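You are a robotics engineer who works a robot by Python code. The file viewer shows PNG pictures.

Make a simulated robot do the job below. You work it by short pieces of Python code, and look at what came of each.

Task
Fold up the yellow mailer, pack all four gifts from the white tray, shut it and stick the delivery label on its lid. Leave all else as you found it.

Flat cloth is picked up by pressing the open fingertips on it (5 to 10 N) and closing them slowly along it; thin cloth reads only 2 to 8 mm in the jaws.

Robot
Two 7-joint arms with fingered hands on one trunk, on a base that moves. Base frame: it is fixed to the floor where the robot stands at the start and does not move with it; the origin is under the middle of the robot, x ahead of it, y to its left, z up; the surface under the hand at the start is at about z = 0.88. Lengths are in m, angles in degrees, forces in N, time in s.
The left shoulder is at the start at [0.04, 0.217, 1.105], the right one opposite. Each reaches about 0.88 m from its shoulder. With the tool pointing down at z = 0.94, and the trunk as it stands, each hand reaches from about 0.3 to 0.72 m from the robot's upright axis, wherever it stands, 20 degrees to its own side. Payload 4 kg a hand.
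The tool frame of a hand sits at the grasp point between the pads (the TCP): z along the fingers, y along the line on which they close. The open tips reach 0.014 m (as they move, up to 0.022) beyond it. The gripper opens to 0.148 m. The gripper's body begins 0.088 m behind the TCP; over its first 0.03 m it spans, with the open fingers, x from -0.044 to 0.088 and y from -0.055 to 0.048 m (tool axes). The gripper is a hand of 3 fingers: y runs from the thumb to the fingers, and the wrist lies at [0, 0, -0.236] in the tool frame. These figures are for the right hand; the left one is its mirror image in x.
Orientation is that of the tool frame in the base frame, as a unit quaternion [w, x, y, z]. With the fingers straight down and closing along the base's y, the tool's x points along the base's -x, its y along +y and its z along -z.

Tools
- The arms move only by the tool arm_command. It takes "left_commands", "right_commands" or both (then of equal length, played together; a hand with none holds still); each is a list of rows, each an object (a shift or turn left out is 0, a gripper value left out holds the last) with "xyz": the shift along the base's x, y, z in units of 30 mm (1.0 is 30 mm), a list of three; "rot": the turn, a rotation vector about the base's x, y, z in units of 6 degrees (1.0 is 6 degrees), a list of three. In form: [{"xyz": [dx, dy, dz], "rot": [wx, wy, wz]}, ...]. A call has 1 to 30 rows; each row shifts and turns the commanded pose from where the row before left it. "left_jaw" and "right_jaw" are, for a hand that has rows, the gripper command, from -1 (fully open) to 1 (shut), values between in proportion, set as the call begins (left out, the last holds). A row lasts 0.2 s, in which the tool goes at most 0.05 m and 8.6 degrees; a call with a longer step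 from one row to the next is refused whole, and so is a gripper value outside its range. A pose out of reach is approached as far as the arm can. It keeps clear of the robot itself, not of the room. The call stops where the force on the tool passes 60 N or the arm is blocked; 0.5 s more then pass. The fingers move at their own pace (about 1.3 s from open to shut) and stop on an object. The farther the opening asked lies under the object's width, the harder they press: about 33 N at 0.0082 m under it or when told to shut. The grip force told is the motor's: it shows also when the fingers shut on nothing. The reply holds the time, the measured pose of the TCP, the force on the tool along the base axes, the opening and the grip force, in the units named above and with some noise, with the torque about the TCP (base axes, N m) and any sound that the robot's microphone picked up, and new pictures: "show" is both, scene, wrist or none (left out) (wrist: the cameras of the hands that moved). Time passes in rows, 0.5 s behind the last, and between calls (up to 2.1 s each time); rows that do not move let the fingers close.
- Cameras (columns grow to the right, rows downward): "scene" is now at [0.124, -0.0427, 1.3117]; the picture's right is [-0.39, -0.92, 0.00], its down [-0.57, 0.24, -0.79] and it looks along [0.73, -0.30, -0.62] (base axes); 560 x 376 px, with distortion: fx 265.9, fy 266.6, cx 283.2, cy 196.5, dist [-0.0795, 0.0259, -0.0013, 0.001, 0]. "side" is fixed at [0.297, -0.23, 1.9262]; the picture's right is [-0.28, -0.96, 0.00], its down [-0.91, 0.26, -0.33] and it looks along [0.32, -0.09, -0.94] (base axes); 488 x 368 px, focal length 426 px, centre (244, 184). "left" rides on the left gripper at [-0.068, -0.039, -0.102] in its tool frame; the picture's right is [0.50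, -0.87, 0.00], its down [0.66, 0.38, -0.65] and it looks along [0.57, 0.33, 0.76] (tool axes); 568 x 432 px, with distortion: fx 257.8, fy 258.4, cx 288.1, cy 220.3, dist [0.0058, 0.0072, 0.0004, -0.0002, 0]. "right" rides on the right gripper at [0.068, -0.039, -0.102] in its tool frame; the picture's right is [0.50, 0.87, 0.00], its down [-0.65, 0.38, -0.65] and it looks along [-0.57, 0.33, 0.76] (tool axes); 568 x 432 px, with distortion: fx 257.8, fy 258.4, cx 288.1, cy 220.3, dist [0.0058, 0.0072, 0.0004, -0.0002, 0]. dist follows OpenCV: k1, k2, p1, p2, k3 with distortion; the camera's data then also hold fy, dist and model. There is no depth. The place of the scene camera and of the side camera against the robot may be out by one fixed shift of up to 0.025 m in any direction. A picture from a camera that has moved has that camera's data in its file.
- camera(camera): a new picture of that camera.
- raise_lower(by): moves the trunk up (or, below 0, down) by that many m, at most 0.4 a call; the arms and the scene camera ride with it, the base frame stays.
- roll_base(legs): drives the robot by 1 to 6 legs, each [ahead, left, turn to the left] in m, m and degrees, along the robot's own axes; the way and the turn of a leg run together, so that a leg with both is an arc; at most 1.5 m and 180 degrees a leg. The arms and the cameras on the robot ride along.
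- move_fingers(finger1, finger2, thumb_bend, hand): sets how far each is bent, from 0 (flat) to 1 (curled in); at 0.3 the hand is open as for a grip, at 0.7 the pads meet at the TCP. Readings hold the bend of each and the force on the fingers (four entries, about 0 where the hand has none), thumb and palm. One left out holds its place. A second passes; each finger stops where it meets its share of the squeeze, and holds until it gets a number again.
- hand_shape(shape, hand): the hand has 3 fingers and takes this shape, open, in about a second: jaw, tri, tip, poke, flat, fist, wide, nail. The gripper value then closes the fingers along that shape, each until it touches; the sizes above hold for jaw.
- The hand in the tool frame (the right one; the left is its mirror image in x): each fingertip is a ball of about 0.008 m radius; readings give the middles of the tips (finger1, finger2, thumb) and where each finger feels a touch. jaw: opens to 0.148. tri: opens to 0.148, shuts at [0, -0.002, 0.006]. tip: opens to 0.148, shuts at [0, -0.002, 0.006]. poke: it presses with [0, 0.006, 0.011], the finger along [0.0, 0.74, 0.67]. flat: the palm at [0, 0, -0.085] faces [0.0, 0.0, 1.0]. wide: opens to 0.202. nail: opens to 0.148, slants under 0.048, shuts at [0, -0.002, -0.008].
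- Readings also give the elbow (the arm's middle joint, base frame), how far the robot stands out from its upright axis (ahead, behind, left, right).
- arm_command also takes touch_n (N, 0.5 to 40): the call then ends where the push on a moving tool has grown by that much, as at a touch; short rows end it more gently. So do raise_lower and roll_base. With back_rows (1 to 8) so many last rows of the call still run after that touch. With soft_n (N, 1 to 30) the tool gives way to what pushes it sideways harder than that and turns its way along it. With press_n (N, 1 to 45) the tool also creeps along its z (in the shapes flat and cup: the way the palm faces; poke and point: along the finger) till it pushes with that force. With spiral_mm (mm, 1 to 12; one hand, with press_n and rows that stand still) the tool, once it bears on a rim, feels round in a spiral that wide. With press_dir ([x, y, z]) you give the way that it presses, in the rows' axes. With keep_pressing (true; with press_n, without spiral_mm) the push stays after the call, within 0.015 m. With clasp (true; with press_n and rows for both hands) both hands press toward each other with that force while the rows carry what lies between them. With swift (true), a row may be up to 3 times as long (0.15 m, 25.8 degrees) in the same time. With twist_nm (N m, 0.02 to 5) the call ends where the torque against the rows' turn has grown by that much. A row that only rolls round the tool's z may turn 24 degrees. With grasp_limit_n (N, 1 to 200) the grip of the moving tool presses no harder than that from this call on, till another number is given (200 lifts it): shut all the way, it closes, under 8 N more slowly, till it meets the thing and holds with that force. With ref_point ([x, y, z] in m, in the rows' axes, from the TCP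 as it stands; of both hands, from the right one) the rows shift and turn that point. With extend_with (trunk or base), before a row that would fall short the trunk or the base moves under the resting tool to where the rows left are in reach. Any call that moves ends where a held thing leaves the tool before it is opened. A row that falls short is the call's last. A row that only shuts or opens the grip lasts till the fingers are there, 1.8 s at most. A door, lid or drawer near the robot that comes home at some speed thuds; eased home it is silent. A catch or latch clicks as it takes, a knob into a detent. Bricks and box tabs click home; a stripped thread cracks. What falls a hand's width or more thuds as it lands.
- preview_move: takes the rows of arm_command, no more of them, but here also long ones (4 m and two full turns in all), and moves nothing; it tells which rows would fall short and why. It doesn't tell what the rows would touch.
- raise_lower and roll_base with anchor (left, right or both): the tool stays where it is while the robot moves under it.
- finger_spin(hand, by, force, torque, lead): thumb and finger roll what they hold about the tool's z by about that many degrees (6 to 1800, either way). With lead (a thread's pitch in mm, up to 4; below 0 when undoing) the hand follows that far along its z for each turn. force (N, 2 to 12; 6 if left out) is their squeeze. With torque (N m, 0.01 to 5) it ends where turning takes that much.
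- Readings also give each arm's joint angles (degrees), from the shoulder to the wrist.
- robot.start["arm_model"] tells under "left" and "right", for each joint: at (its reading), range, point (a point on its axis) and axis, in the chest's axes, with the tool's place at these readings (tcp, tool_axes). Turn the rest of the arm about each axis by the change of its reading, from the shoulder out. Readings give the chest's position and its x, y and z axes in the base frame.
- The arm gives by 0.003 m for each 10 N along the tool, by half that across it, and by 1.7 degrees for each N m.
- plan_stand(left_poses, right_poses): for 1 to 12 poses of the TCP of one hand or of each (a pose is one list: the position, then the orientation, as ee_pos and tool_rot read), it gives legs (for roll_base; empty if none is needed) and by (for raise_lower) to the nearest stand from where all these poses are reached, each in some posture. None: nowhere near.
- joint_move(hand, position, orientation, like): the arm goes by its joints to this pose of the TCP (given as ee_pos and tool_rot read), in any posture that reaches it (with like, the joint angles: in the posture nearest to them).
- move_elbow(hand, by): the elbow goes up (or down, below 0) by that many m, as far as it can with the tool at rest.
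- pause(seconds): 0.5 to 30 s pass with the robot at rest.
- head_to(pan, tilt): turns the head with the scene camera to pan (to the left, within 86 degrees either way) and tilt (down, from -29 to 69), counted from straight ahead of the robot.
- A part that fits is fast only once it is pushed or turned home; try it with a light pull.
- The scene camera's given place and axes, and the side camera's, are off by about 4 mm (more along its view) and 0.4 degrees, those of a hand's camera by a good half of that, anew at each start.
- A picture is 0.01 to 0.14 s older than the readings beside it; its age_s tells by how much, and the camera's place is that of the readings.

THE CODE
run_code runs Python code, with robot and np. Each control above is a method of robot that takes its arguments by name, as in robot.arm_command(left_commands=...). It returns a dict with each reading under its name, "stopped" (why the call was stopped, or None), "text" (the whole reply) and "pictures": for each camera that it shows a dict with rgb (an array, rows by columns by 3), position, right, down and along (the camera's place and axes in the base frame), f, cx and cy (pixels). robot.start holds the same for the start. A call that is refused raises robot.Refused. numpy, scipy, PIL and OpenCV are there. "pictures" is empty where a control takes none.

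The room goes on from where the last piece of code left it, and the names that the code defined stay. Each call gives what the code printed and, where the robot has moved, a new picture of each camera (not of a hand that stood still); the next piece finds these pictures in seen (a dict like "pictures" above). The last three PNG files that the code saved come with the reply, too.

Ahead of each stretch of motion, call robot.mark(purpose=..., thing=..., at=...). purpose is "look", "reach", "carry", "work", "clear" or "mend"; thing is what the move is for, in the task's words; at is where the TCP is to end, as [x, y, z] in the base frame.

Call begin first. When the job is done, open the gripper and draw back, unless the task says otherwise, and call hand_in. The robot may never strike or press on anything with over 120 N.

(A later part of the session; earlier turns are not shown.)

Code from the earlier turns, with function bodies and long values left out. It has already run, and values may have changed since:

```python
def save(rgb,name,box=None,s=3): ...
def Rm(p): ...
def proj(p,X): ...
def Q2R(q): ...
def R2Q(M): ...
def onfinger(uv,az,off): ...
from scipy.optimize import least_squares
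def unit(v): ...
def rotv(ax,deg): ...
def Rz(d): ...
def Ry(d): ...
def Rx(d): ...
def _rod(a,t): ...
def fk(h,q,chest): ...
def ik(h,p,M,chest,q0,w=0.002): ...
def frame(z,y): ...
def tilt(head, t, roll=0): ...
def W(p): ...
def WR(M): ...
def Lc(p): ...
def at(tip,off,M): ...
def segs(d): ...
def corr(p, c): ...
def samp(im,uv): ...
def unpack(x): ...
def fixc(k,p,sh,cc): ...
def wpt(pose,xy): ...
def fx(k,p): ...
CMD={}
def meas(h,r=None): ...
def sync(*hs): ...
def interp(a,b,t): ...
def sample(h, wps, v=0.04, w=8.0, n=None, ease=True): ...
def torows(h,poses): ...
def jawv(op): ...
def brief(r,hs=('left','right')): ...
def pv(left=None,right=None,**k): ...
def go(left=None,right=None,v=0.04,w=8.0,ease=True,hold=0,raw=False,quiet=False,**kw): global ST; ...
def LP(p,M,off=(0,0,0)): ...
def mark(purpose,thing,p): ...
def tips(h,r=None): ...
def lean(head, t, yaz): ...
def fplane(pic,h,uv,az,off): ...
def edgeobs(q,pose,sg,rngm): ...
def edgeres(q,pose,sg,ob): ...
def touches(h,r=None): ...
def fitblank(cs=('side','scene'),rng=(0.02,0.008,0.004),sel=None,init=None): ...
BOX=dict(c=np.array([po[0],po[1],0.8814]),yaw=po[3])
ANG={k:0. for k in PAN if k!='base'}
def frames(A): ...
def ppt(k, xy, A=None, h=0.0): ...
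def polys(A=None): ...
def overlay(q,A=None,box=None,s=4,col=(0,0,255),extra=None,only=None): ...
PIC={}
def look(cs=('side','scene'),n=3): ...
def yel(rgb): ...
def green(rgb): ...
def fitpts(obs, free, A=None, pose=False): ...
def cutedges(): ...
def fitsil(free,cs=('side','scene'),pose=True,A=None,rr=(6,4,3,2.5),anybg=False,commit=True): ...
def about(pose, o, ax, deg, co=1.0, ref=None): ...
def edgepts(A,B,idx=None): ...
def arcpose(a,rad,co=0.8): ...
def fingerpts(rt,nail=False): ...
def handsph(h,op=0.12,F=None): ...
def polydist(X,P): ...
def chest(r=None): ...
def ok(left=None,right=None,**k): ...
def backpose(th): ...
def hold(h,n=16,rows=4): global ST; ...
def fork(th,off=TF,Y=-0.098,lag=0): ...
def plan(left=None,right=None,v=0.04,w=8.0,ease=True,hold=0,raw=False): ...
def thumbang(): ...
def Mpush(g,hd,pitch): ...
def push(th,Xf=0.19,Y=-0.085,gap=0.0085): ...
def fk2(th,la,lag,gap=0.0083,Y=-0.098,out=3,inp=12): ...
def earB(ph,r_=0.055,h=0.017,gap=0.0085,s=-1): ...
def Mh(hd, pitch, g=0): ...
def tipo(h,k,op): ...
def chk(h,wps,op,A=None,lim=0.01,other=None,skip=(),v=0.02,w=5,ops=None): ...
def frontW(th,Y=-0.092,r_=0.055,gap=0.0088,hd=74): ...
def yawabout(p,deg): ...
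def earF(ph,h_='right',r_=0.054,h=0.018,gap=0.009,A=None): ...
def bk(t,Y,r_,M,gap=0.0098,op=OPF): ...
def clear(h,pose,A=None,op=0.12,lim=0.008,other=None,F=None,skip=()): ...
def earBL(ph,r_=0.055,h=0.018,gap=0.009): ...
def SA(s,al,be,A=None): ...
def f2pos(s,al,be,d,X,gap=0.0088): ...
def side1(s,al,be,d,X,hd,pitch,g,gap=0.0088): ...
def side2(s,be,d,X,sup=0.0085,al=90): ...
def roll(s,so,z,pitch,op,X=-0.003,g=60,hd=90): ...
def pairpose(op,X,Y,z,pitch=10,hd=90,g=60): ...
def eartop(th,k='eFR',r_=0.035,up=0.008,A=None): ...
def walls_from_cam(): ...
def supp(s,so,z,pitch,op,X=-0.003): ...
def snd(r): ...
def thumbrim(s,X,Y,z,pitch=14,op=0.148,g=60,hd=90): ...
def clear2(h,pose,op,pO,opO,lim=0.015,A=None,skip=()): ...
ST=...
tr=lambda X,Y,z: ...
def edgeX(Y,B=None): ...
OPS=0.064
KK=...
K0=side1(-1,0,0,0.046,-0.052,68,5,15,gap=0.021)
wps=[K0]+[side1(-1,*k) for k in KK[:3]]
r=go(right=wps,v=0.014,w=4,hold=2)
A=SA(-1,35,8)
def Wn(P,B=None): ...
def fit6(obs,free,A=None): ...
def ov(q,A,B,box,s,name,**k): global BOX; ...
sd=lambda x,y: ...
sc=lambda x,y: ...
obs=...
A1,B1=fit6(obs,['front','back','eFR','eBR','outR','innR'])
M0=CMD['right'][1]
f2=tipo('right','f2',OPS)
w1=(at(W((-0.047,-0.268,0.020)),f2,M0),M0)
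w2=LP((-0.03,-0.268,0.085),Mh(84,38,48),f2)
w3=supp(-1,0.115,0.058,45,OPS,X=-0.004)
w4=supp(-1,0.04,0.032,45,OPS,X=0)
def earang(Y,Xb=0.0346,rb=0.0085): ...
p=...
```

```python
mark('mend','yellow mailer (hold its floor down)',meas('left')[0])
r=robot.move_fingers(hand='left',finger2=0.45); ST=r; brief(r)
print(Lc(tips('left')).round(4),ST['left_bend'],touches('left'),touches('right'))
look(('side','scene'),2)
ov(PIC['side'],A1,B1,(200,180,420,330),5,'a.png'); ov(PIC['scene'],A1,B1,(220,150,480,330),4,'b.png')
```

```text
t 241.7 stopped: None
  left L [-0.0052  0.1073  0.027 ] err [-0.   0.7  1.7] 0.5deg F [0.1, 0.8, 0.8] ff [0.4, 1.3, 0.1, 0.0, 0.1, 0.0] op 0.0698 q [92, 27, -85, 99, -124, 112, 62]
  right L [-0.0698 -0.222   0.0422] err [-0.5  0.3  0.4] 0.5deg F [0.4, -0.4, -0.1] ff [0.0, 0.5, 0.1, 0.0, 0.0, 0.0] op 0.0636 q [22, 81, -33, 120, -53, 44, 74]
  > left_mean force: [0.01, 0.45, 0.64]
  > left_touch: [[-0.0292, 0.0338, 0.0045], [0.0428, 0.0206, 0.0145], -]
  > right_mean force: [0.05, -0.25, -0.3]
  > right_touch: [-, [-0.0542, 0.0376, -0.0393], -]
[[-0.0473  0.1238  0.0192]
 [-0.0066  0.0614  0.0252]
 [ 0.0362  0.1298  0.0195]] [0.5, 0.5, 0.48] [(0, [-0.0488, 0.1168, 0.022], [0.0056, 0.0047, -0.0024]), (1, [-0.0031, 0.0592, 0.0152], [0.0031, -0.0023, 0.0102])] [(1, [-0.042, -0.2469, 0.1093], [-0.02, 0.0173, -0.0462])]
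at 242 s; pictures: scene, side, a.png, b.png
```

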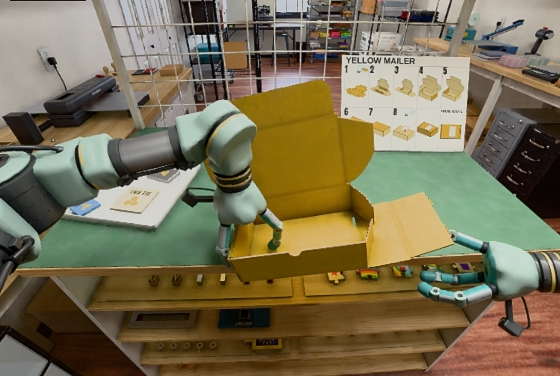

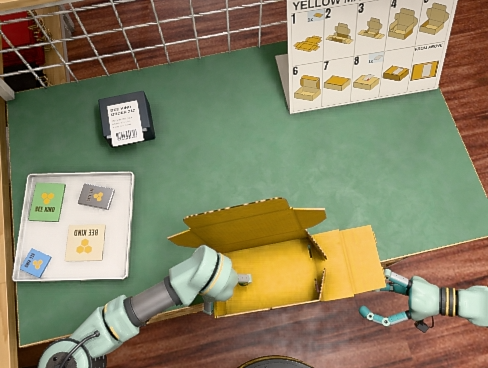

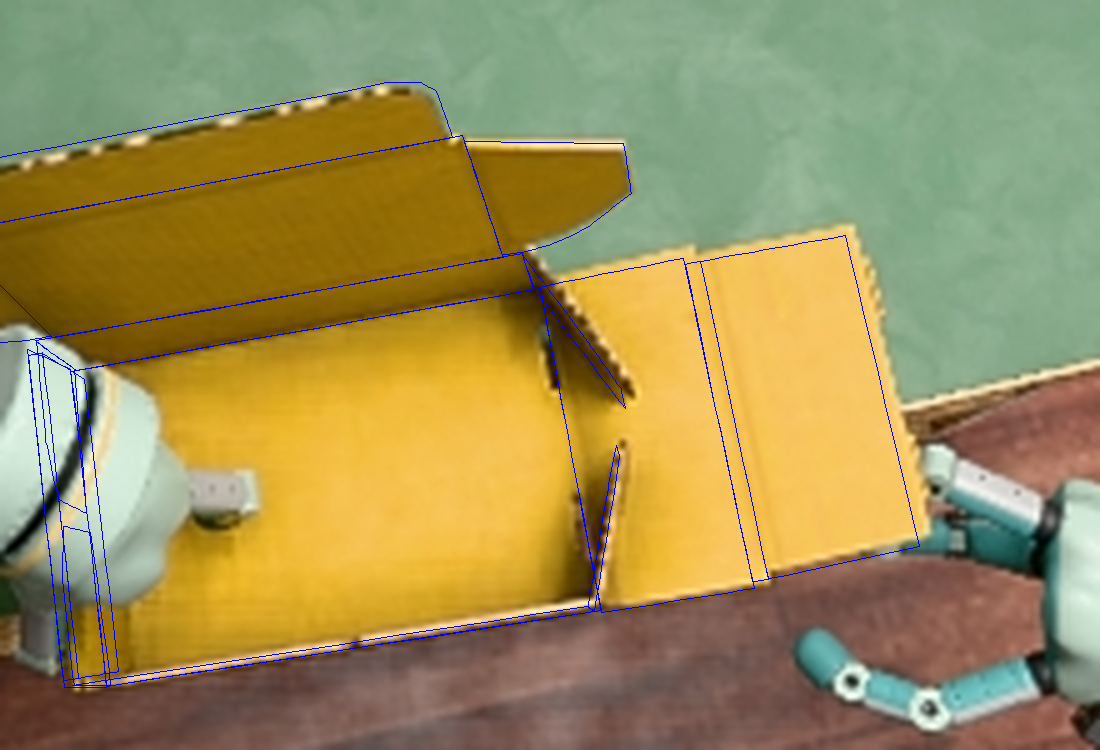

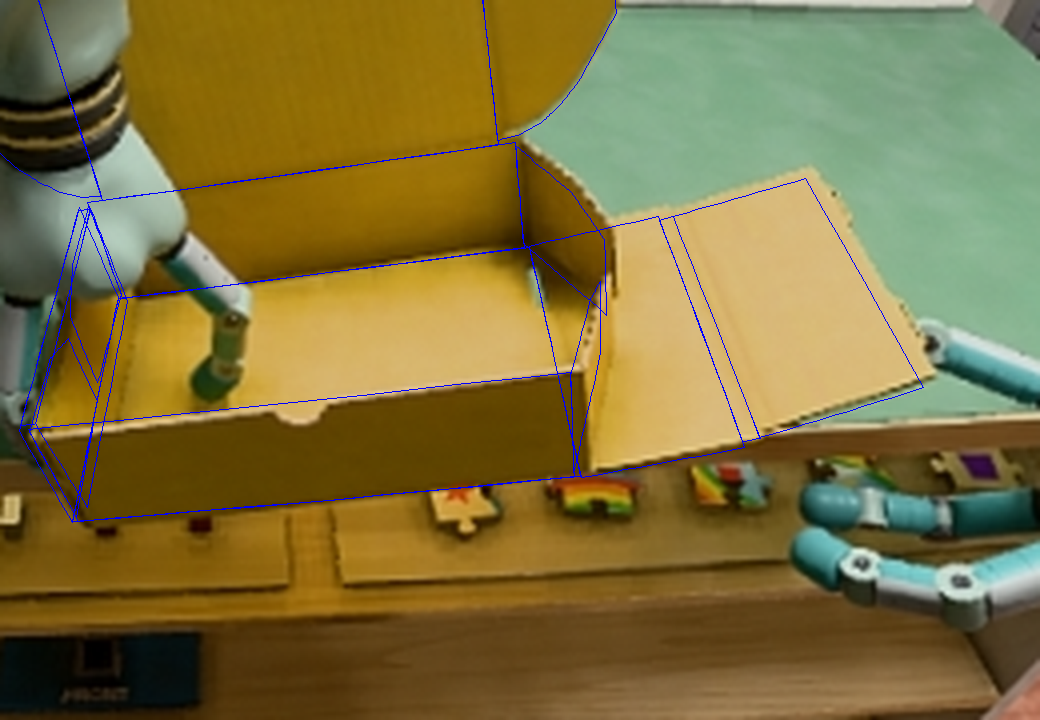

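```python
BOX['c']=BOX['c']+np.array([0.0025,-0.003,0]); BOX['yaw']+=0.5
pL,ML=meas('left'); print((Rz(-BOX['yaw'])@ML).round(3), np.array(ST['left_fingertips']).round(4))
ft=np.array(ST['left_fingertips']); OPL=[2*(np.hypot(*t[:2])-0.008) for t in ft]; print(OPL)
for rx in (7,9,11):
    M=WR(Rx(rx)@Rz(-BOX['yaw'])@ML); pl=(at(W((-0.006,0.067,0.0125)),ft[1],M),M)
    print(rx,Lc(ft@M.T+pl[0]).round(4).tolist(),clear('left',pl,ANG,OPL,0.01))
print(Lc(tips('left')).round(4))
```

```text
[[ 0.466 -0.885 -0.001]
 [-0.883 -0.466 -0.055]
 [ 0.048  0.027 -0.998]] [[-0.0348  0.0291  0.0069]
 [ 0.0397  0.0229  0.0043]
 [-0.0005 -0.0473  0.0062]]
[np.float64(0.07472706321710187), np.float64(0.0756624241442479), np.float64(0.07860528526461934)]
7 [[-0.0462, 0.13, 0.0142], [-0.006, 0.067, 0.0125], [0.0373, 0.1353, 0.0151]] {'f2d-base': 5, 'f2T-base': 1, 'f1p-outL': 10, 'thp-outL': 7, 'thm-outL': 9, 'f1p-rimL': 10, 'thp-rimL': 7, 'thm-rimL': 9, 'f2d-table': 7, 'f2T-table': 3, 'thT-table': 8}
9 [[-0.0462, 0.1299, 0.0164], [-0.006, 0.067, 0.0125], [0.0373, 0.1351, 0.0175]] {'f2d-base': 5, 'f2T-base': 1, 'thp-eBL': 9, 'f1p-outL': 8, 'f1m-outL': 10, 'thp-outL': 5, 'thm-outL': 7, 'thd-outL': 10, 'f1p-rimL': 8, 'f1m-rimL': 10, 'thp-rimL': 5, 'thm-rimL': 7, 'f2d-table': 7, 'f2T-table': 3}
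11 [[-0.0462, 0.1298, 0.0186], [-0.006, 0.067, 0.0125], [0.0373, 0.1349, 0.0199]] {'f2d-base': 5, 'f2T-base': 1, 'thp-eBL': 9, 'thm-eBL': 8, 'f1p-outL': 7, 'f1m-outL': 8, 'thp-outL': 4, 'thm-outL': 5, 'thd-outL': 9, 'f1p-rimL': 7, 'f1m-rimL': 8, 'thp-rimL': 4, 'thm-rimL': 5, 'f2d-table': 7, 'f2T-table': 3}
[[-0.0492  0.1268  0.0192]
 [-0.0089  0.064   0.0252]
 [ 0.0344  0.1321  0.0195]]
at 242 s; pictures: none, as the robot has not moved
```

```python
M=WR(Rx(9)@Rz(-BOX['yaw'])@ML); pl=(at(W((-0.007,0.066,0.0115)),ft[1],M),M)
w1=(at(W((-0.049,-0.270,0.020)),f2,M0),M0)
w2=LP((-0.03,-0.270,0.085),Mh(84,38,48),f2)
w3=supp(-1,0.115,0.058,45,OPS,X=-0.004)
w4=supp(-1,0.045,0.034,45,OPS,X=0)
R1=sample('right',[w1],n=6); L1=sample('left',[pl],n=6)
c=CMD['right']; CMD['right']=R1[-1]; R2=sample('right',[w2,w3,w4],v=0.026,w=7); CMD['right']=c
RR=R1+R2; LL=L1+[pl]*len(R2)
ok(left=LL,right=RR,raw=True)
mark('mend','right ears of the yellow mailer',w4[0])
r=go(left=LL,right=RR,raw=True)
print(Lc(tips('left')).round(4),touches('left'),touches('right'))
look(('side','scene'),2)
fitsil(['back','lid','dustR','dustL'])
overlay(PIC['side'],None,(200,180,420,330),5).save('a.png'); overlay(PIC['scene'],None,(220,150,480,330),4).save('b.png')
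```

```text
preview 19 rows: every row is in reach
left fingertips at the last pose, as now bent (base frame): [[0.386, -0.167, 0.896], [0.416, -0.234, 0.892], [0.47, -0.174, 0.898]]
right fingertips at the last pose, as now bent (base frame): [[0.359, -0.455, 0.915], [0.398, -0.418, 0.956], [0.427, -0.465, 0.914]]
t 242.4 stopped: stopped in row 2 (left hand): the held thing left the tool; the commanded pose is now the measured one
  left L [-0.006   0.1101  0.026 ] err [-0.8 -0.9  5.6] 9.1deg F [0.9, 0.0, 0.2] ff [0.1, 0.7, 0.1, 0.0, 0.1, 0.0] op 0.0697 q [92, 27, -85, 99, -124, 112, 61]
  right L [-0.0732 -0.2194  0.0428] err [-82.1 -58.6  -9.6] 53.2deg F [-0.6, -0.1, -0.8] ff [0.1, 0.4, 0.1, 0.0, 0.0, 0.1] op 0.064 q [22, 81, -33, 119, -53, 44, 74]
  > left_touch: [-, [0.0572, 0.0313, 0.0106], -]
  > right_touch: [-, [-0.0548, 0.0388, -0.0404], -]
  > left joints allow a turn about the tool's z of: [240.0, -130.0]
  > right joints allow a turn about the tool's z of: [100.0, -260.0]
  > stopped in row 2 (left hand): the held thing left the tool; the commanded pose is now the measured one
[[-0.0483  0.1265  0.02  ]
 [-0.0075  0.047   0.0276]
 [ 0.0356  0.1323  0.0184]] [(1, [-0.0068, 0.0444, 0.0191], [0.0022, 0.0004, 0.0086])] [(1, [-0.0454, -0.2452, 0.1114], [-0.0211, 0.0186, -0.0466])]
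{'back': '98.4±1.1', 'lid': '-20.1±1.4', 'dustR': '16.8±4.7', 'dustL': '3.1±2.5', 'dx': '4.1±1.4', 'dy': '-7.4±0.7', 'dyaw': '2.4±0.4'} [('side', 70), ('scene', 18)] rms 0.77
at 242 s; pictures: scene, side, a.png, b.png
```

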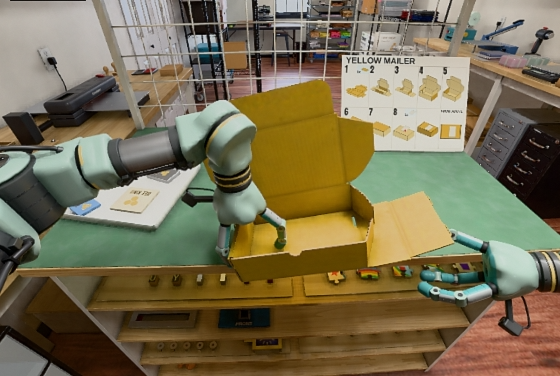

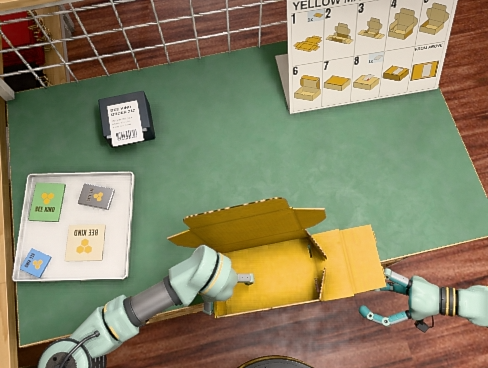

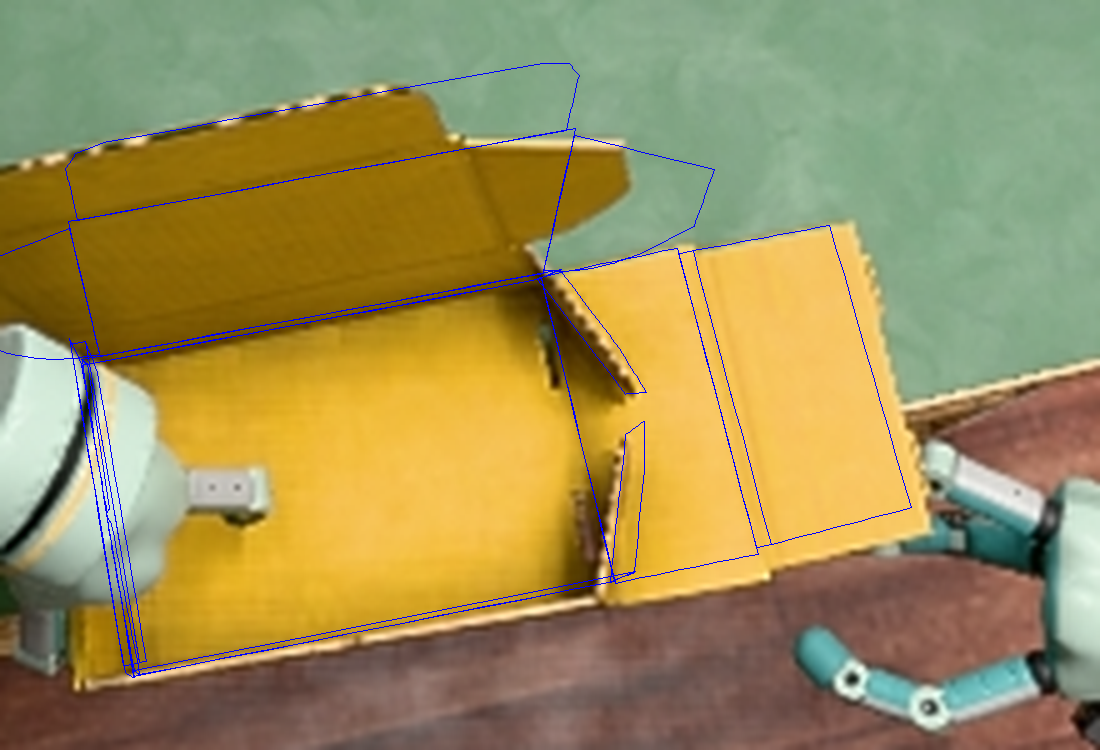

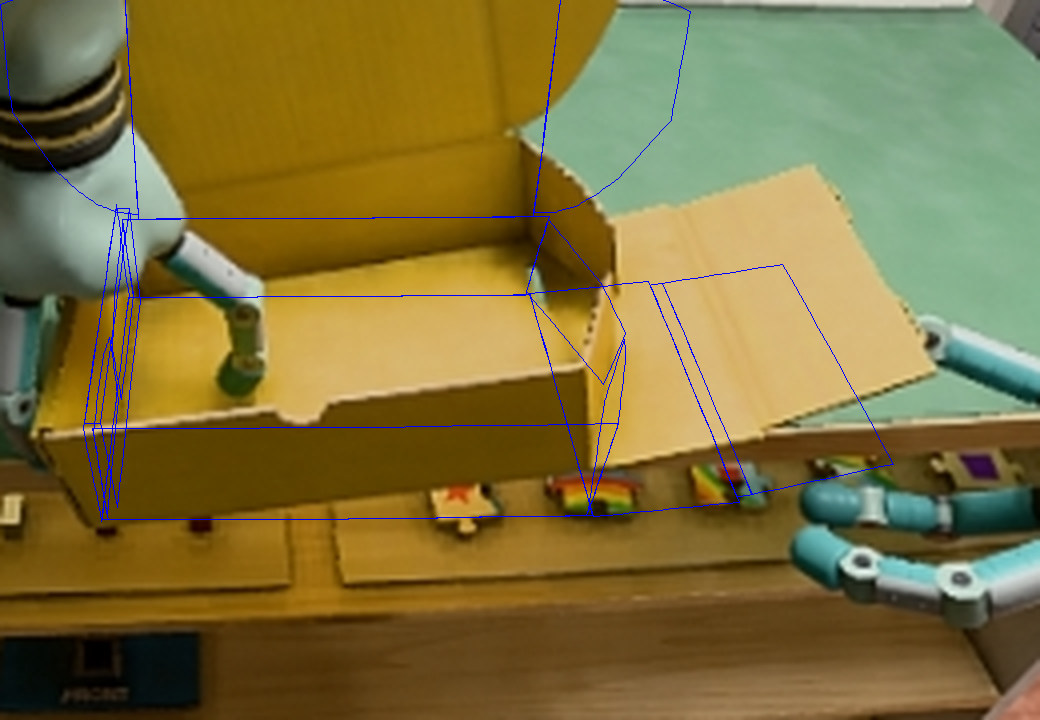

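```python
BOX['c']=np.array([B1['c'][0],B1['c'][1]-0.002,0.88])+np.array([0.0035,-0.004,0]); BOX['yaw']=B1['yaw']+0.7
ANG.update(back=86.6,lid=-4.5,dustR=4.7,dustL=3.5)
r=robot.camera(camera='left') if False else None
ft=np.array(ST['left_fingertips']); print(ft,ST['left_bend']); OPL=[2*(np.hypot(*t[:2])-0.008) for t in ft]
pL,ML=meas('left'); print(Lc(tips('left')).round(4))
for rx in (7,9):
    M=WR(Rx(rx)@Rz(-BOX['yaw'])@ML); pl=(at(W((-0.007,0.050,0.0115)),ft[1],M),M)
    print(rx,Lc(ft@M.T+pl[0]).round(4).tolist(),clear('left',pl,ANG,OPL,0.008))
```

```text
[[-0.0346  0.0295  0.0051]
 [ 0.055   0.0309  0.002 ]
 [-0.0005 -0.0473  0.0062]] [0.5, 0.4, 0.48]
[[-0.0489  0.1275  0.02  ]
 [-0.0084  0.0479  0.0276]
 [ 0.0349  0.133   0.0184]]
7 [[-0.0475, 0.13, 0.0137], [-0.007, 0.05, 0.0115], [0.0363, 0.1356, 0.0128]] {'f2d-base': 2, 'f2T-base': -2, 'thp-outL': 7, 'thp-rimL': 7, 'f2d-table': 4, 'f2T-table': 0, 'thT-table': 5}
9 [[-0.0475, 0.1298, 0.0165], [-0.007, 0.05, 0.0115], [0.0363, 0.1355, 0.0157]] {'f2d-base': 2, 'f2T-base': -2, 'thp-outL': 5, 'thm-outL': 7, 'thp-rimL': 5, 'thm-rimL': 8, 'f2d-table': 4, 'f2T-table': 0}
at 242 s; pictures: none, as the robot has not moved
```

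```python
M=WR(Rx(9)@Rz(-BOX['yaw'])@ML); pl=(at(W((-0.007,0.051,0.012)),ft[1],M),M)
M0=CMD['right'][1]
w1=(at(W((-0.049,-0.270,0.020)),f2,M0),M0)
w2=LP((-0.03,-0.270,0.085),Mh(84,38,48),f2)
w3=supp(-1,0.115,0.058,45,OPS,X=-0.004)
w4=supp(-1,0.045,0.034,45,OPS,X=0)
R1=sample('right',[w1],n=6); L1=sample('left',[pl],n=6)
c=CMD['right']; CMD['right']=R1[-1]; R2=sample('right',[w2,w3,w4],v=0.026,w=7); CMD['right']=c
RR=R1+R2; LL=L1+[pl]*len(R2)
ok(left=LL,right=RR,raw=True)
mark('mend','right ears of the yellow mailer',w4[0])
r=go(left=LL,right=RR,raw=True)
print(Lc(tips('left')).round(4),touches('left'),touches('right'))
look(('side','scene'),2)
if not r['stopped']: fitsil(['back','lid','dustR','dustL'])
overlay(PIC['side'],None,(200,180,420,330),5).save('a.png'); overlay(PIC['scene'],None,(220,150,480,330),4).save('b.png')
```

```text
preview 19 rows: every row is in reach
left fingertips at the last pose, as now bent (base frame): [[0.386, -0.166, 0.897], [0.415, -0.251, 0.892], [0.47, -0.172, 0.897]]
right fingertips at the last pose, as now bent (base frame): [[0.359, -0.456, 0.914], [0.398, -0.42, 0.956], [0.428, -0.466, 0.914]]
t 246.7 stopped: None
  left L [-0.0045  0.1123  0.0228] err [ 0.6 -1.4  2.5] 0.6deg F [-0.7, -1.3, 4.4] ff [0.0, 4.7, 0.0, 0.0, 0.2, 0.1] op 0.0697 q [95, 22, -91, 97, -126, 117, 61]
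  right L [-0.0006 -0.1486  0.0527] err [-0.4  1.6  0.3] 0.3deg F [0.1, 0.1, -0.1] ff [0.0, 0.0, 0.1, 0.0, 0.0, 0.0] op 0.0646 q [60, 51, -46, 102, -102, 95, 48]
  > left_touch: [-, [0.0501, 0.0271, 0.0155], -]
  > left joints allow a turn about the tool's z of: [240.0, -130.0]
  > right joints allow a turn about the tool's z of: [130.0, -220.0]
[[-0.0467  0.1295  0.0193]
 [-0.0063  0.0571  0.012 ]
 [ 0.0372  0.1352  0.0186]] [(1, [-0.0051, 0.0569, 0.0022], [0.0015, -0.0006, 0.0097])] []
{'back': '80.9±1.2', 'lid': '3.1±1.4', 'dustR': '3.1±1.1', 'dustL': '6.2±1.5', 'dx': '-8.7±1.2', 'dy': '5.1±0.3', 'dyaw': '-2.4±0.2'} [('side', 111), ('scene', 91)] rms 0.76
at 247 s; pictures: scene, right, left, side, a.png, b.png
```

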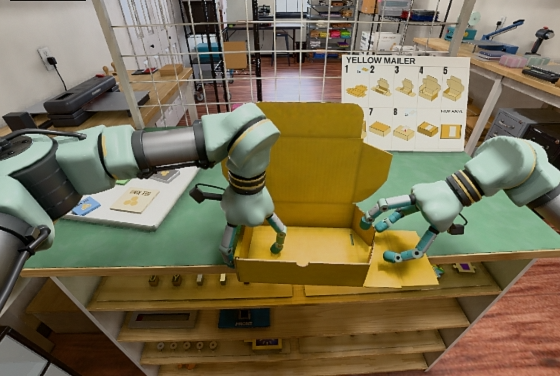

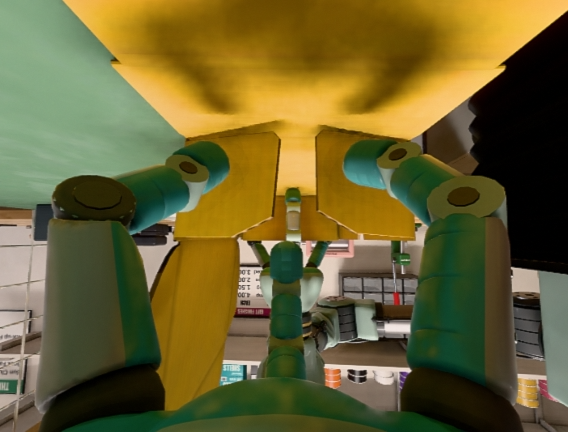

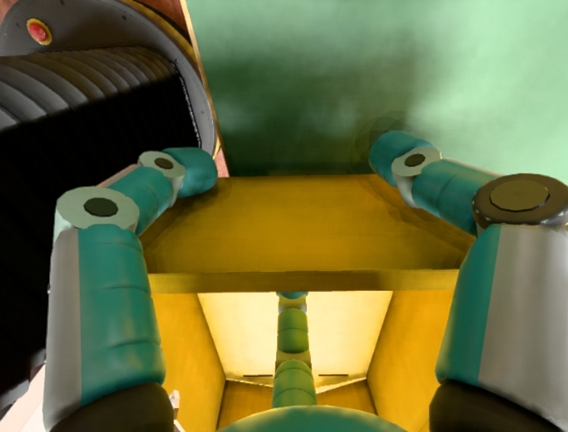

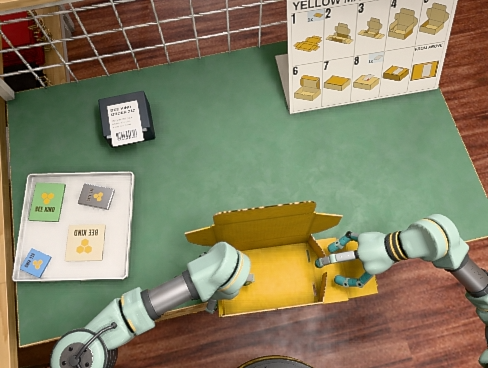

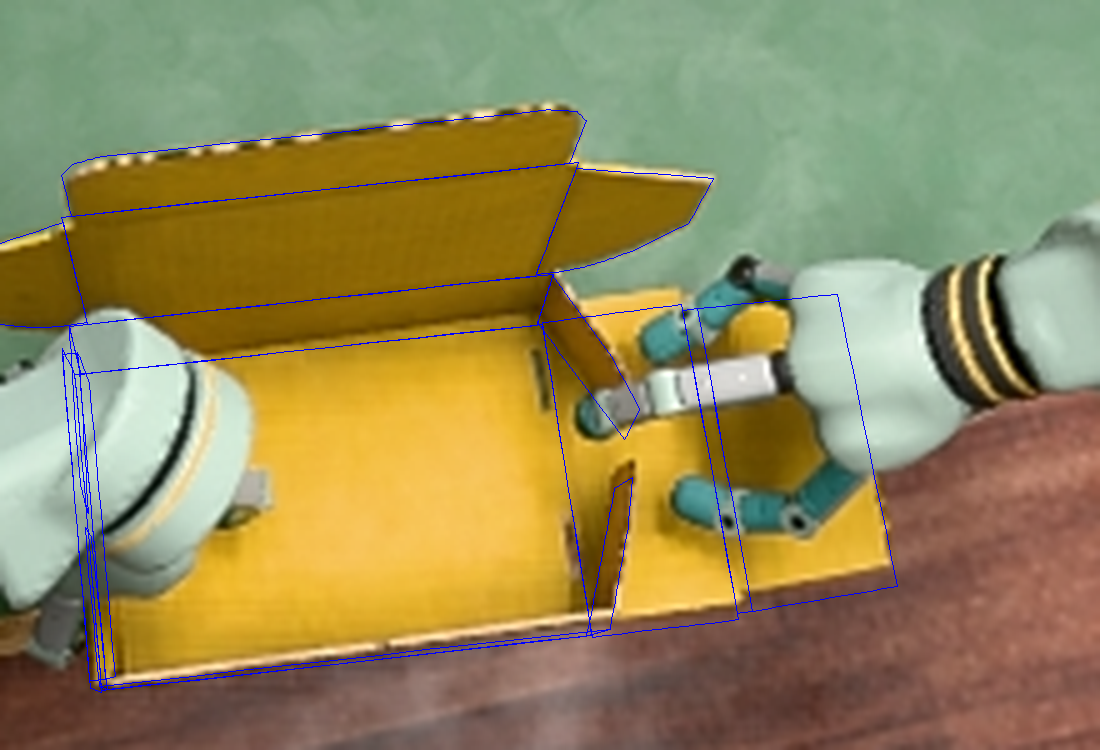

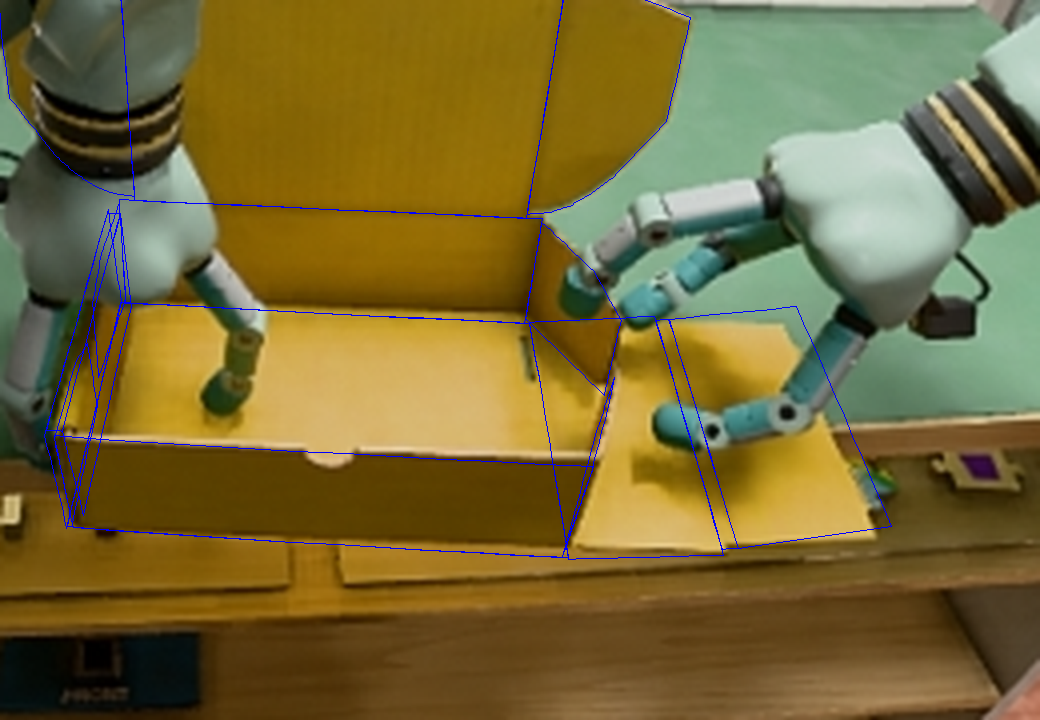

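```python
ANG.update(back=86.6,lid=-4.5,dustR=4.7,dustL=3.5,outR=1,rimR=0,innR=0)
obs=[('side','outR',(0.0745,-0.183),sd(680,288)),('side','innR',(-0.0683,-0.256),sd(888,562)),('side','outR',(-0.0745,-0.183),sd(735,596)),('side','front',(-0.1418,-0.1122),sd(592,613)),('side','back',(0.1415,-0.1122),sd(555,275)),('side','eFR',(-0.1235,-0.1817),sd(630,463)),
('scene','outR',(-0.0745,-0.115),sc(570,546)),('scene','innR',(-0.0683,-0.256),sc(877,537)),('scene','innR',(0.0683,-0.256),sc(785,325)),('scene','front',(-0.1418,-0.1122),sc(597,455)),('scene','back',(0.1415,-0.1122),sc(542,218)),('scene','base',(0.0737,-0.1122),sc(527,316)),('scene','base',(-0.0737,0.115),sc(76,524))]
A2,x=fitpts(obs,['front','back','outR','eFR'],pose=True)
BOX['c']=BOX['c']+[x[-3]/1000,x[-2]/1000,0]; BOX['yaw']+=x[-1]; ANG.update(A2)
fitsil(['lid','dustR','dustL'],rr=(4,3,2.5))
print(BOX,Lc(tips('right')).round(4))
overlay(PIC['side'],None,(200,180,420,330),5).save('a.png'); overlay(PIC['scene'],None,(220,150,480,330),4).save('b.png')
look(('right',),1); overlay(PIC['right'],None,(100,20,480,300),3).save('c.png')
```

```text
{'front': 88.9, 'back': 87.6, 'outR': 2.0, 'eFR': 70.4, 'dx': 5.5, 'dy': -1.8, 'dyaw': 0.8} res [-0.7, 0.5, 0.1, 1.2, 0.4, 1.1, 4.1, -0.0, -0.4, 0.0, 0.1, -0.5, 0.1, -0.2, -0.4, -0.1, -0.5, -0.5, -0.5, -0.3, 0.0, 0.1, -1.1, -0.6, -0.8, -1.1]
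{'lid': '-3.9±0.2', 'dustR': '2.9±0.8', 'dustL': '4.7±1.3', 'dx': '1.2±0.6', 'dy': '0.3±0.3', 'dyaw': '-0.7±0.2'} [('side', 119), ('scene', 103)] rms 0.74
{'c': array([ 0.4131, -0.2993,  0.88  ]), 'yaw': np.float64(-9.919050955164536)} [[-0.0267 -0.1639  0.0335]
 [ 0.007  -0.1192  0.0768]
 [ 0.0431 -0.1607  0.0348]]
at 247 s; pictures: a.png, b.png, c.png
```

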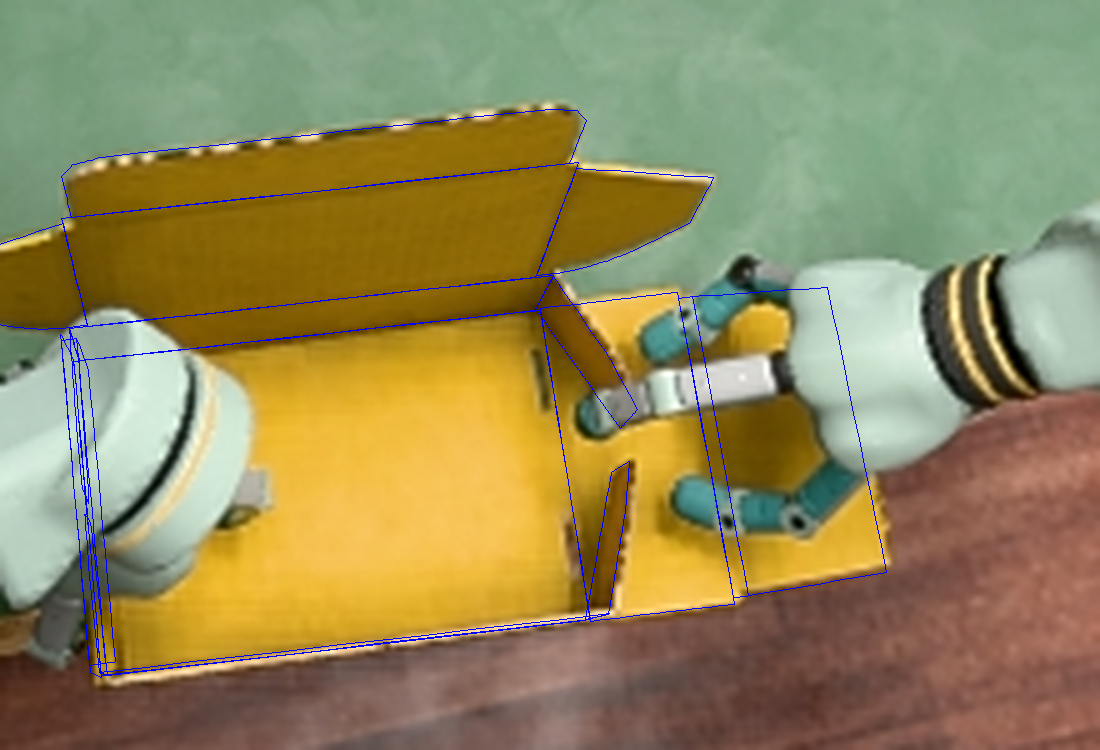

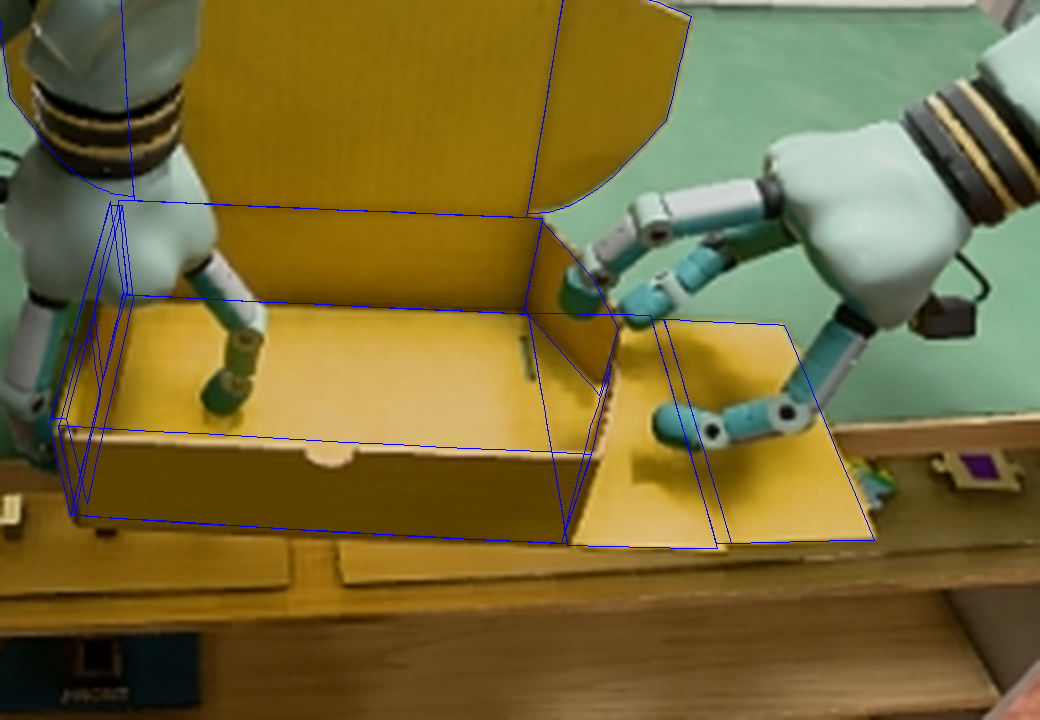

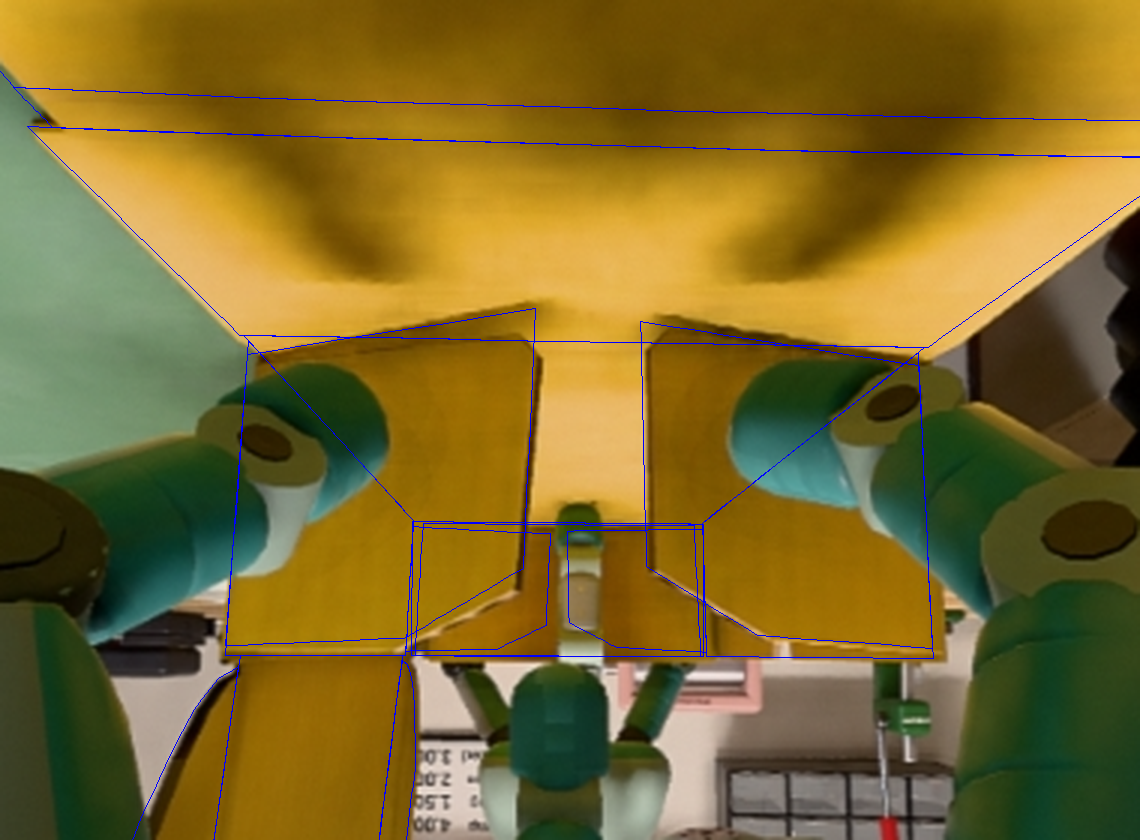

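```python
mark('work','yellow mailer (hold its floor down)',meas('left')[0])
r=hold('left',10,3)
print(Lc(tips('left')).round(4),ST['left_bend'])
pa=supp(-1,0.022,0.032,45,OPS,X=0.0); pb=supp(-1,-0.027,0.031,45,OPS,X=0.0); pc=supp(-1,-0.055,0.031,45,OPS,X=0.0)
ok(right=[pa,pb,pc])
mark('work','right ears of the yellow mailer',pc[0])
r=go(right=[pa,pb],v=0.018,w=4)
print(touches('right'))
if not r['stopped']:
    r=go(right=[pc],v=0.005,touch_n=4,ease=False)
    print(touches('right'),Lc(tips('right')).round(4))
look(('side','scene','right'),1)
save(PIC['side']['rgb'],'a.png',(200,180,420,330),5)
```

```text
t 247.7 stopped: None
  left L [-0.0058  0.1073  0.0222] err [0. 0. 0.] 0.0deg F [0.1, -1.5, 9.5] ff [0.0, 10.0, 0.1, 0.0, 0.1, 0.0] op 0.0697 q [95, 22, -91, 97, -126, 116, 61]
  > left_mean force: [-0.45, -1.24, 7.83]
  > left_still pressing with: 10
  > left_touch: [-, [0.0492, 0.0265, 0.0134], -]
  > right_mean force: [0.04, -0.08, -0.25]
  > left joints allow a turn about the tool's z of: [240.0, -130.0]
[[-0.0487  0.1229  0.0186]
 [-0.0057  0.0534  0.0125]
 [ 0.0349  0.1319  0.0179]] [0.5, 0.45, 0.48]
preview 4 rows: every row is in reach
right fingertips at the last pose, as now bent (base frame): [[0.368, -0.352, 0.91], [0.41, -0.316, 0.953], [0.437, -0.364, 0.911]]
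t 249.9 stopped: None
  left L [-0.0057  0.1074  0.022 ] err [0.1 0.1 3.6] 0.1deg F [-1.2, -1.6, 10.2] ff [0.1, 9.6, 0.0, 0.0, 0.1, 0.0] op 0.0697 q [95, 22, -91, 97, -126, 116, 61]
  right L [-0.0012 -0.077   0.0483] err [-1.   1.2 -1.1] 0.4deg F [-0.1, -0.6, -0.4] ff [0.5, 0.0, 0.1, 0.1, 0.5, 0.0] op 0.0642 q [61, 43, -48, 107, -109, 91, 63]
  > left_still pressing with: 10
  > left_touch: [-, [0.0495, 0.0273, 0.014], -]
  > right_touch: [[0.0324, 0.025, 0.0162], -, [-0.0056, -0.0427, 0.0145]]
  > right joints allow a turn about the tool's z of: [140.0, -230.0]
[(0, [-0.039, -0.0769, 0.0258], [-0.0034, 0.0053, 0.0104]), (2, [0.0386, -0.0782, 0.0264], [-0.0056, -0.0024, 0.0092])]
t 251.7 stopped: None
  left L [-0.0057  0.1074  0.022 ] err [0.1 0.1 3.6] 0.2deg F [-0.3, -1.6, 10.3] ff [0.1, 9.7, 0.0, 0.0, 0.0, 0.1] op 0.0697 q [95, 22, -91, 97, -126, 116, 61]
  right L [-0.0006 -0.0498  0.0489] err [-0.5  0.4 -0.5] 0.3deg F [0.1, -0.7, 0.0] ff [0.7, 0.1, 0.0, 0.0, 0.5, 0.1] op 0.0645 q [62, 40, -50, 108, -112, 90, 66]
  > left_still pressing with: 10
  > left_touch: [-, [0.0487, 0.0275, 0.0136], -]
  > right_touch: [[0.049, 0.0351, -0.0077], -, [-0.0053, -0.0431, 0.0136]]
  > right joints allow a turn about the tool's z of: [140.0, -240.0]
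[(0, [-0.0553, -0.0731, 0.0367], [0.0136, 0.016, -0.0138]), (2, [0.0395, -0.0521, 0.0274], [-0.0053, -0.0028, 0.0083])] [[-0.0347 -0.0606  0.0296]
 [-0.     -0.0172  0.0728]
 [ 0.0344 -0.0602  0.031 ]]
at 252 s; pictures: scene, right, side, a.png
```

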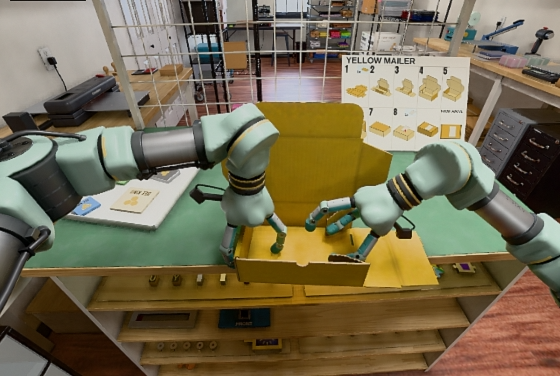

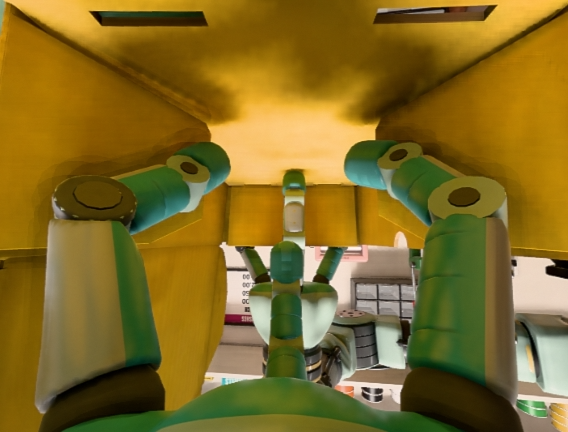

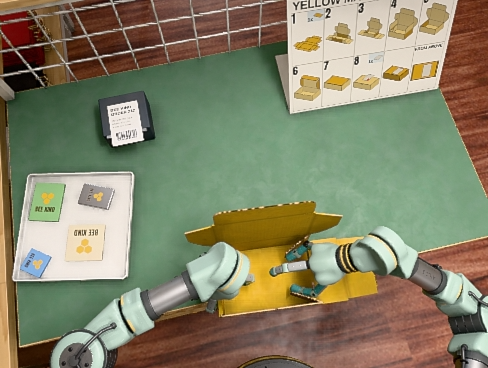

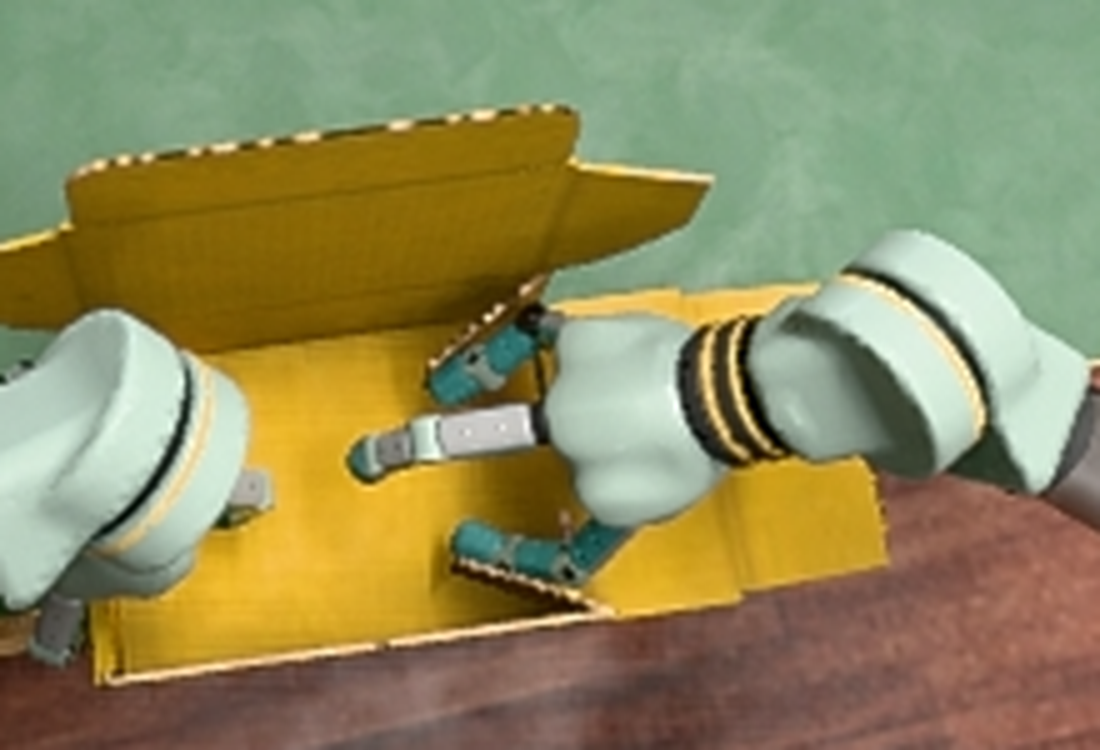

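```python
ANG.update(eFR=84,eBR=84,outR=2,rimR=0,innR=0); print([round(edgeX(y),4) for y in (0.115,0,-0.11,-0.25)])
r1=supp(-1,0.02,0.04,45,OPS,X=0.0)
r2=LP((-0.02,-0.215,0.088),Mh(86,38,50),f2)
r3=LP((-0.055,-0.277,0.040),Mh(76,20,30),f2)
r4=LP((-0.058,-0.277,-0.012),Mh(69,7,17),f2)
K0=side1(-1,2,0,0.046,-0.052,68,5,15,gap=0.021)
for w in (r1,r2,r3,r4,K0): print(Lc(w[0]).round(3),clear('right',w,ANG,OPS,0.015))
c=CMD['right']; CMD['right']=r1; chk('right',[r2,r3,r4,K0],OPS,ANG,lim=0.012,v=0.008); CMD['right']=c
ok(right=[r1,r2,r3,r4,K0]+[side1(-1,*k) for k in KK[1:]])
```

```text
[np.float64(-0.0357), np.float64(-0.0225), np.float64(-0.0098), np.float64(0.0063)]
[-0.    -0.125  0.058] {'f1d-eFR': 13, 'f1T-eFR': 10, 'thd-eBR': 13, 'thT-eBR': 10}
[-0.029 -0.243  0.061] {}
[-0.079 -0.289  0.01 ] {}
[-0.087 -0.276 -0.04 ] {}
[-0.081 -0.234 -0.043] {'f2m-innR': 6, 'f2d-innR': 7, 'f2T-innR': 12}
right 38 steps; near: {'thT-innR': (10, 18), 'f2d-innR': (7, 37), 'f2T-innR': (11, 34), 'f2m-innR': (6, 37)}
preview 23 rows: every row is in reach
right fingertips at the last pose, as now bent (base frame): [[0.345, -0.433, 0.94], [0.385, -0.409, 0.991], [0.411, -0.447, 0.94]]
at 252 s; pictures: scene, side
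```

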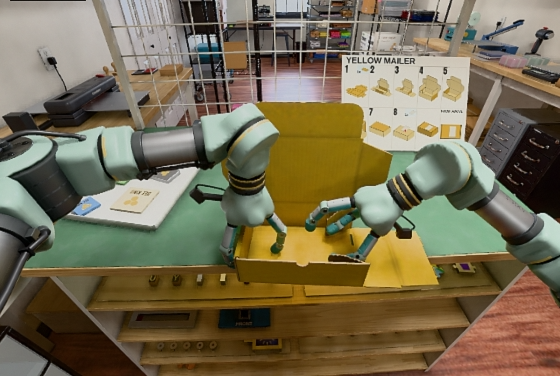

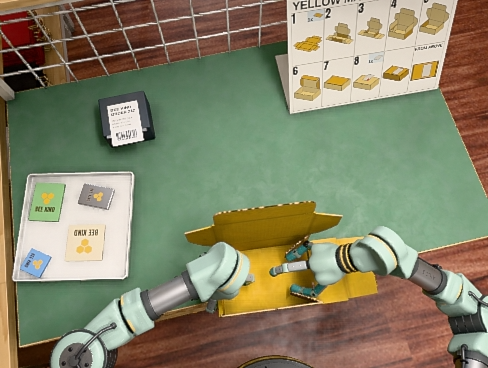

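```python
mark('reach','right side wall of the yellow mailer',K0[0])
r=go(right=[r1,r2,r3,r4,K0],v=0.026,w=7)
if not r['stopped']:
    wps=[side1(-1,*k) for k in KK[1:5]]
    mark('work','right side wall of the yellow mailer',wps[-1][0])
    r=go(right=wps,v=0.016,w=5)
print(snd(r),touches('right'))
look(('side','scene','right'),2)
A=SA(-1,68,24)
overlay(PIC['side'],A,(200,180,420,330),5).save('a.png'); overlay(PIC['scene'],A,(220,130,480,310),4).save('b.png')
```

```text
t 256.2 stopped: None
  left L [-0.0058  0.1074  0.022 ] err [0.  0.1 3.6] 0.1deg F [-0.6, -1.4, 8.5] ff [0.0, 9.7, 0.0, 0.0, 0.1, 0.1] op 0.0697 q [95, 22, -91, 97, -126, 116, 61]
  right L [-0.0824 -0.2337 -0.0437] err [-1.   0.4 -0.5] 0.1deg F [0.1, -0.2, -0.8] ff [0.0, 0.4, 0.0, 0.0, 0.0, 0.1] op 0.0651 q [-11, 65, -14, 110, -35, 46, 46]
  > left_still pressing with: 10
  > left_touch: [-, [0.0489, 0.0267, 0.0145], -]
  > right joints allow a turn about the tool's z of: [160.0, -240.0]
t 259.5 stopped: None
  left L [-0.0057  0.1074  0.022 ] err [0.1 0.1 3.6] 0.1deg F [0.2, -1.7, 9.1] ff [0.0, 9.4, 0.0, 0.0, 0.0, 0.0] op 0.0697 q [95, 22, -91, 97, -126, 116, 61]
  right L [-0.0377 -0.1729  0.0809] err [-2.1  0.6  0.6] 0.2deg F [-1.2, -1.0, 0.8] ff [0.0, 1.0, 0.0, 0.0, 0.1, 0.0] op 0.0648 q [45, 64, -36, 114, -83, 72, 66]
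  > left_still pressing with: 10
  > left_touch: [-, [0.0494, 0.0267, 0.0132], -]
  > right_touch: [-, [-0.0333, 0.0247, 0.0164], -]
  > right joints allow a turn about the tool's z of: [110.0, -230.0]
[] [(1, [-0.0317, -0.1384, 0.1086], [0.0014, 0.0042, 0.0104])]
at 260 s; pictures: scene, right, side, a.png, b.png
```

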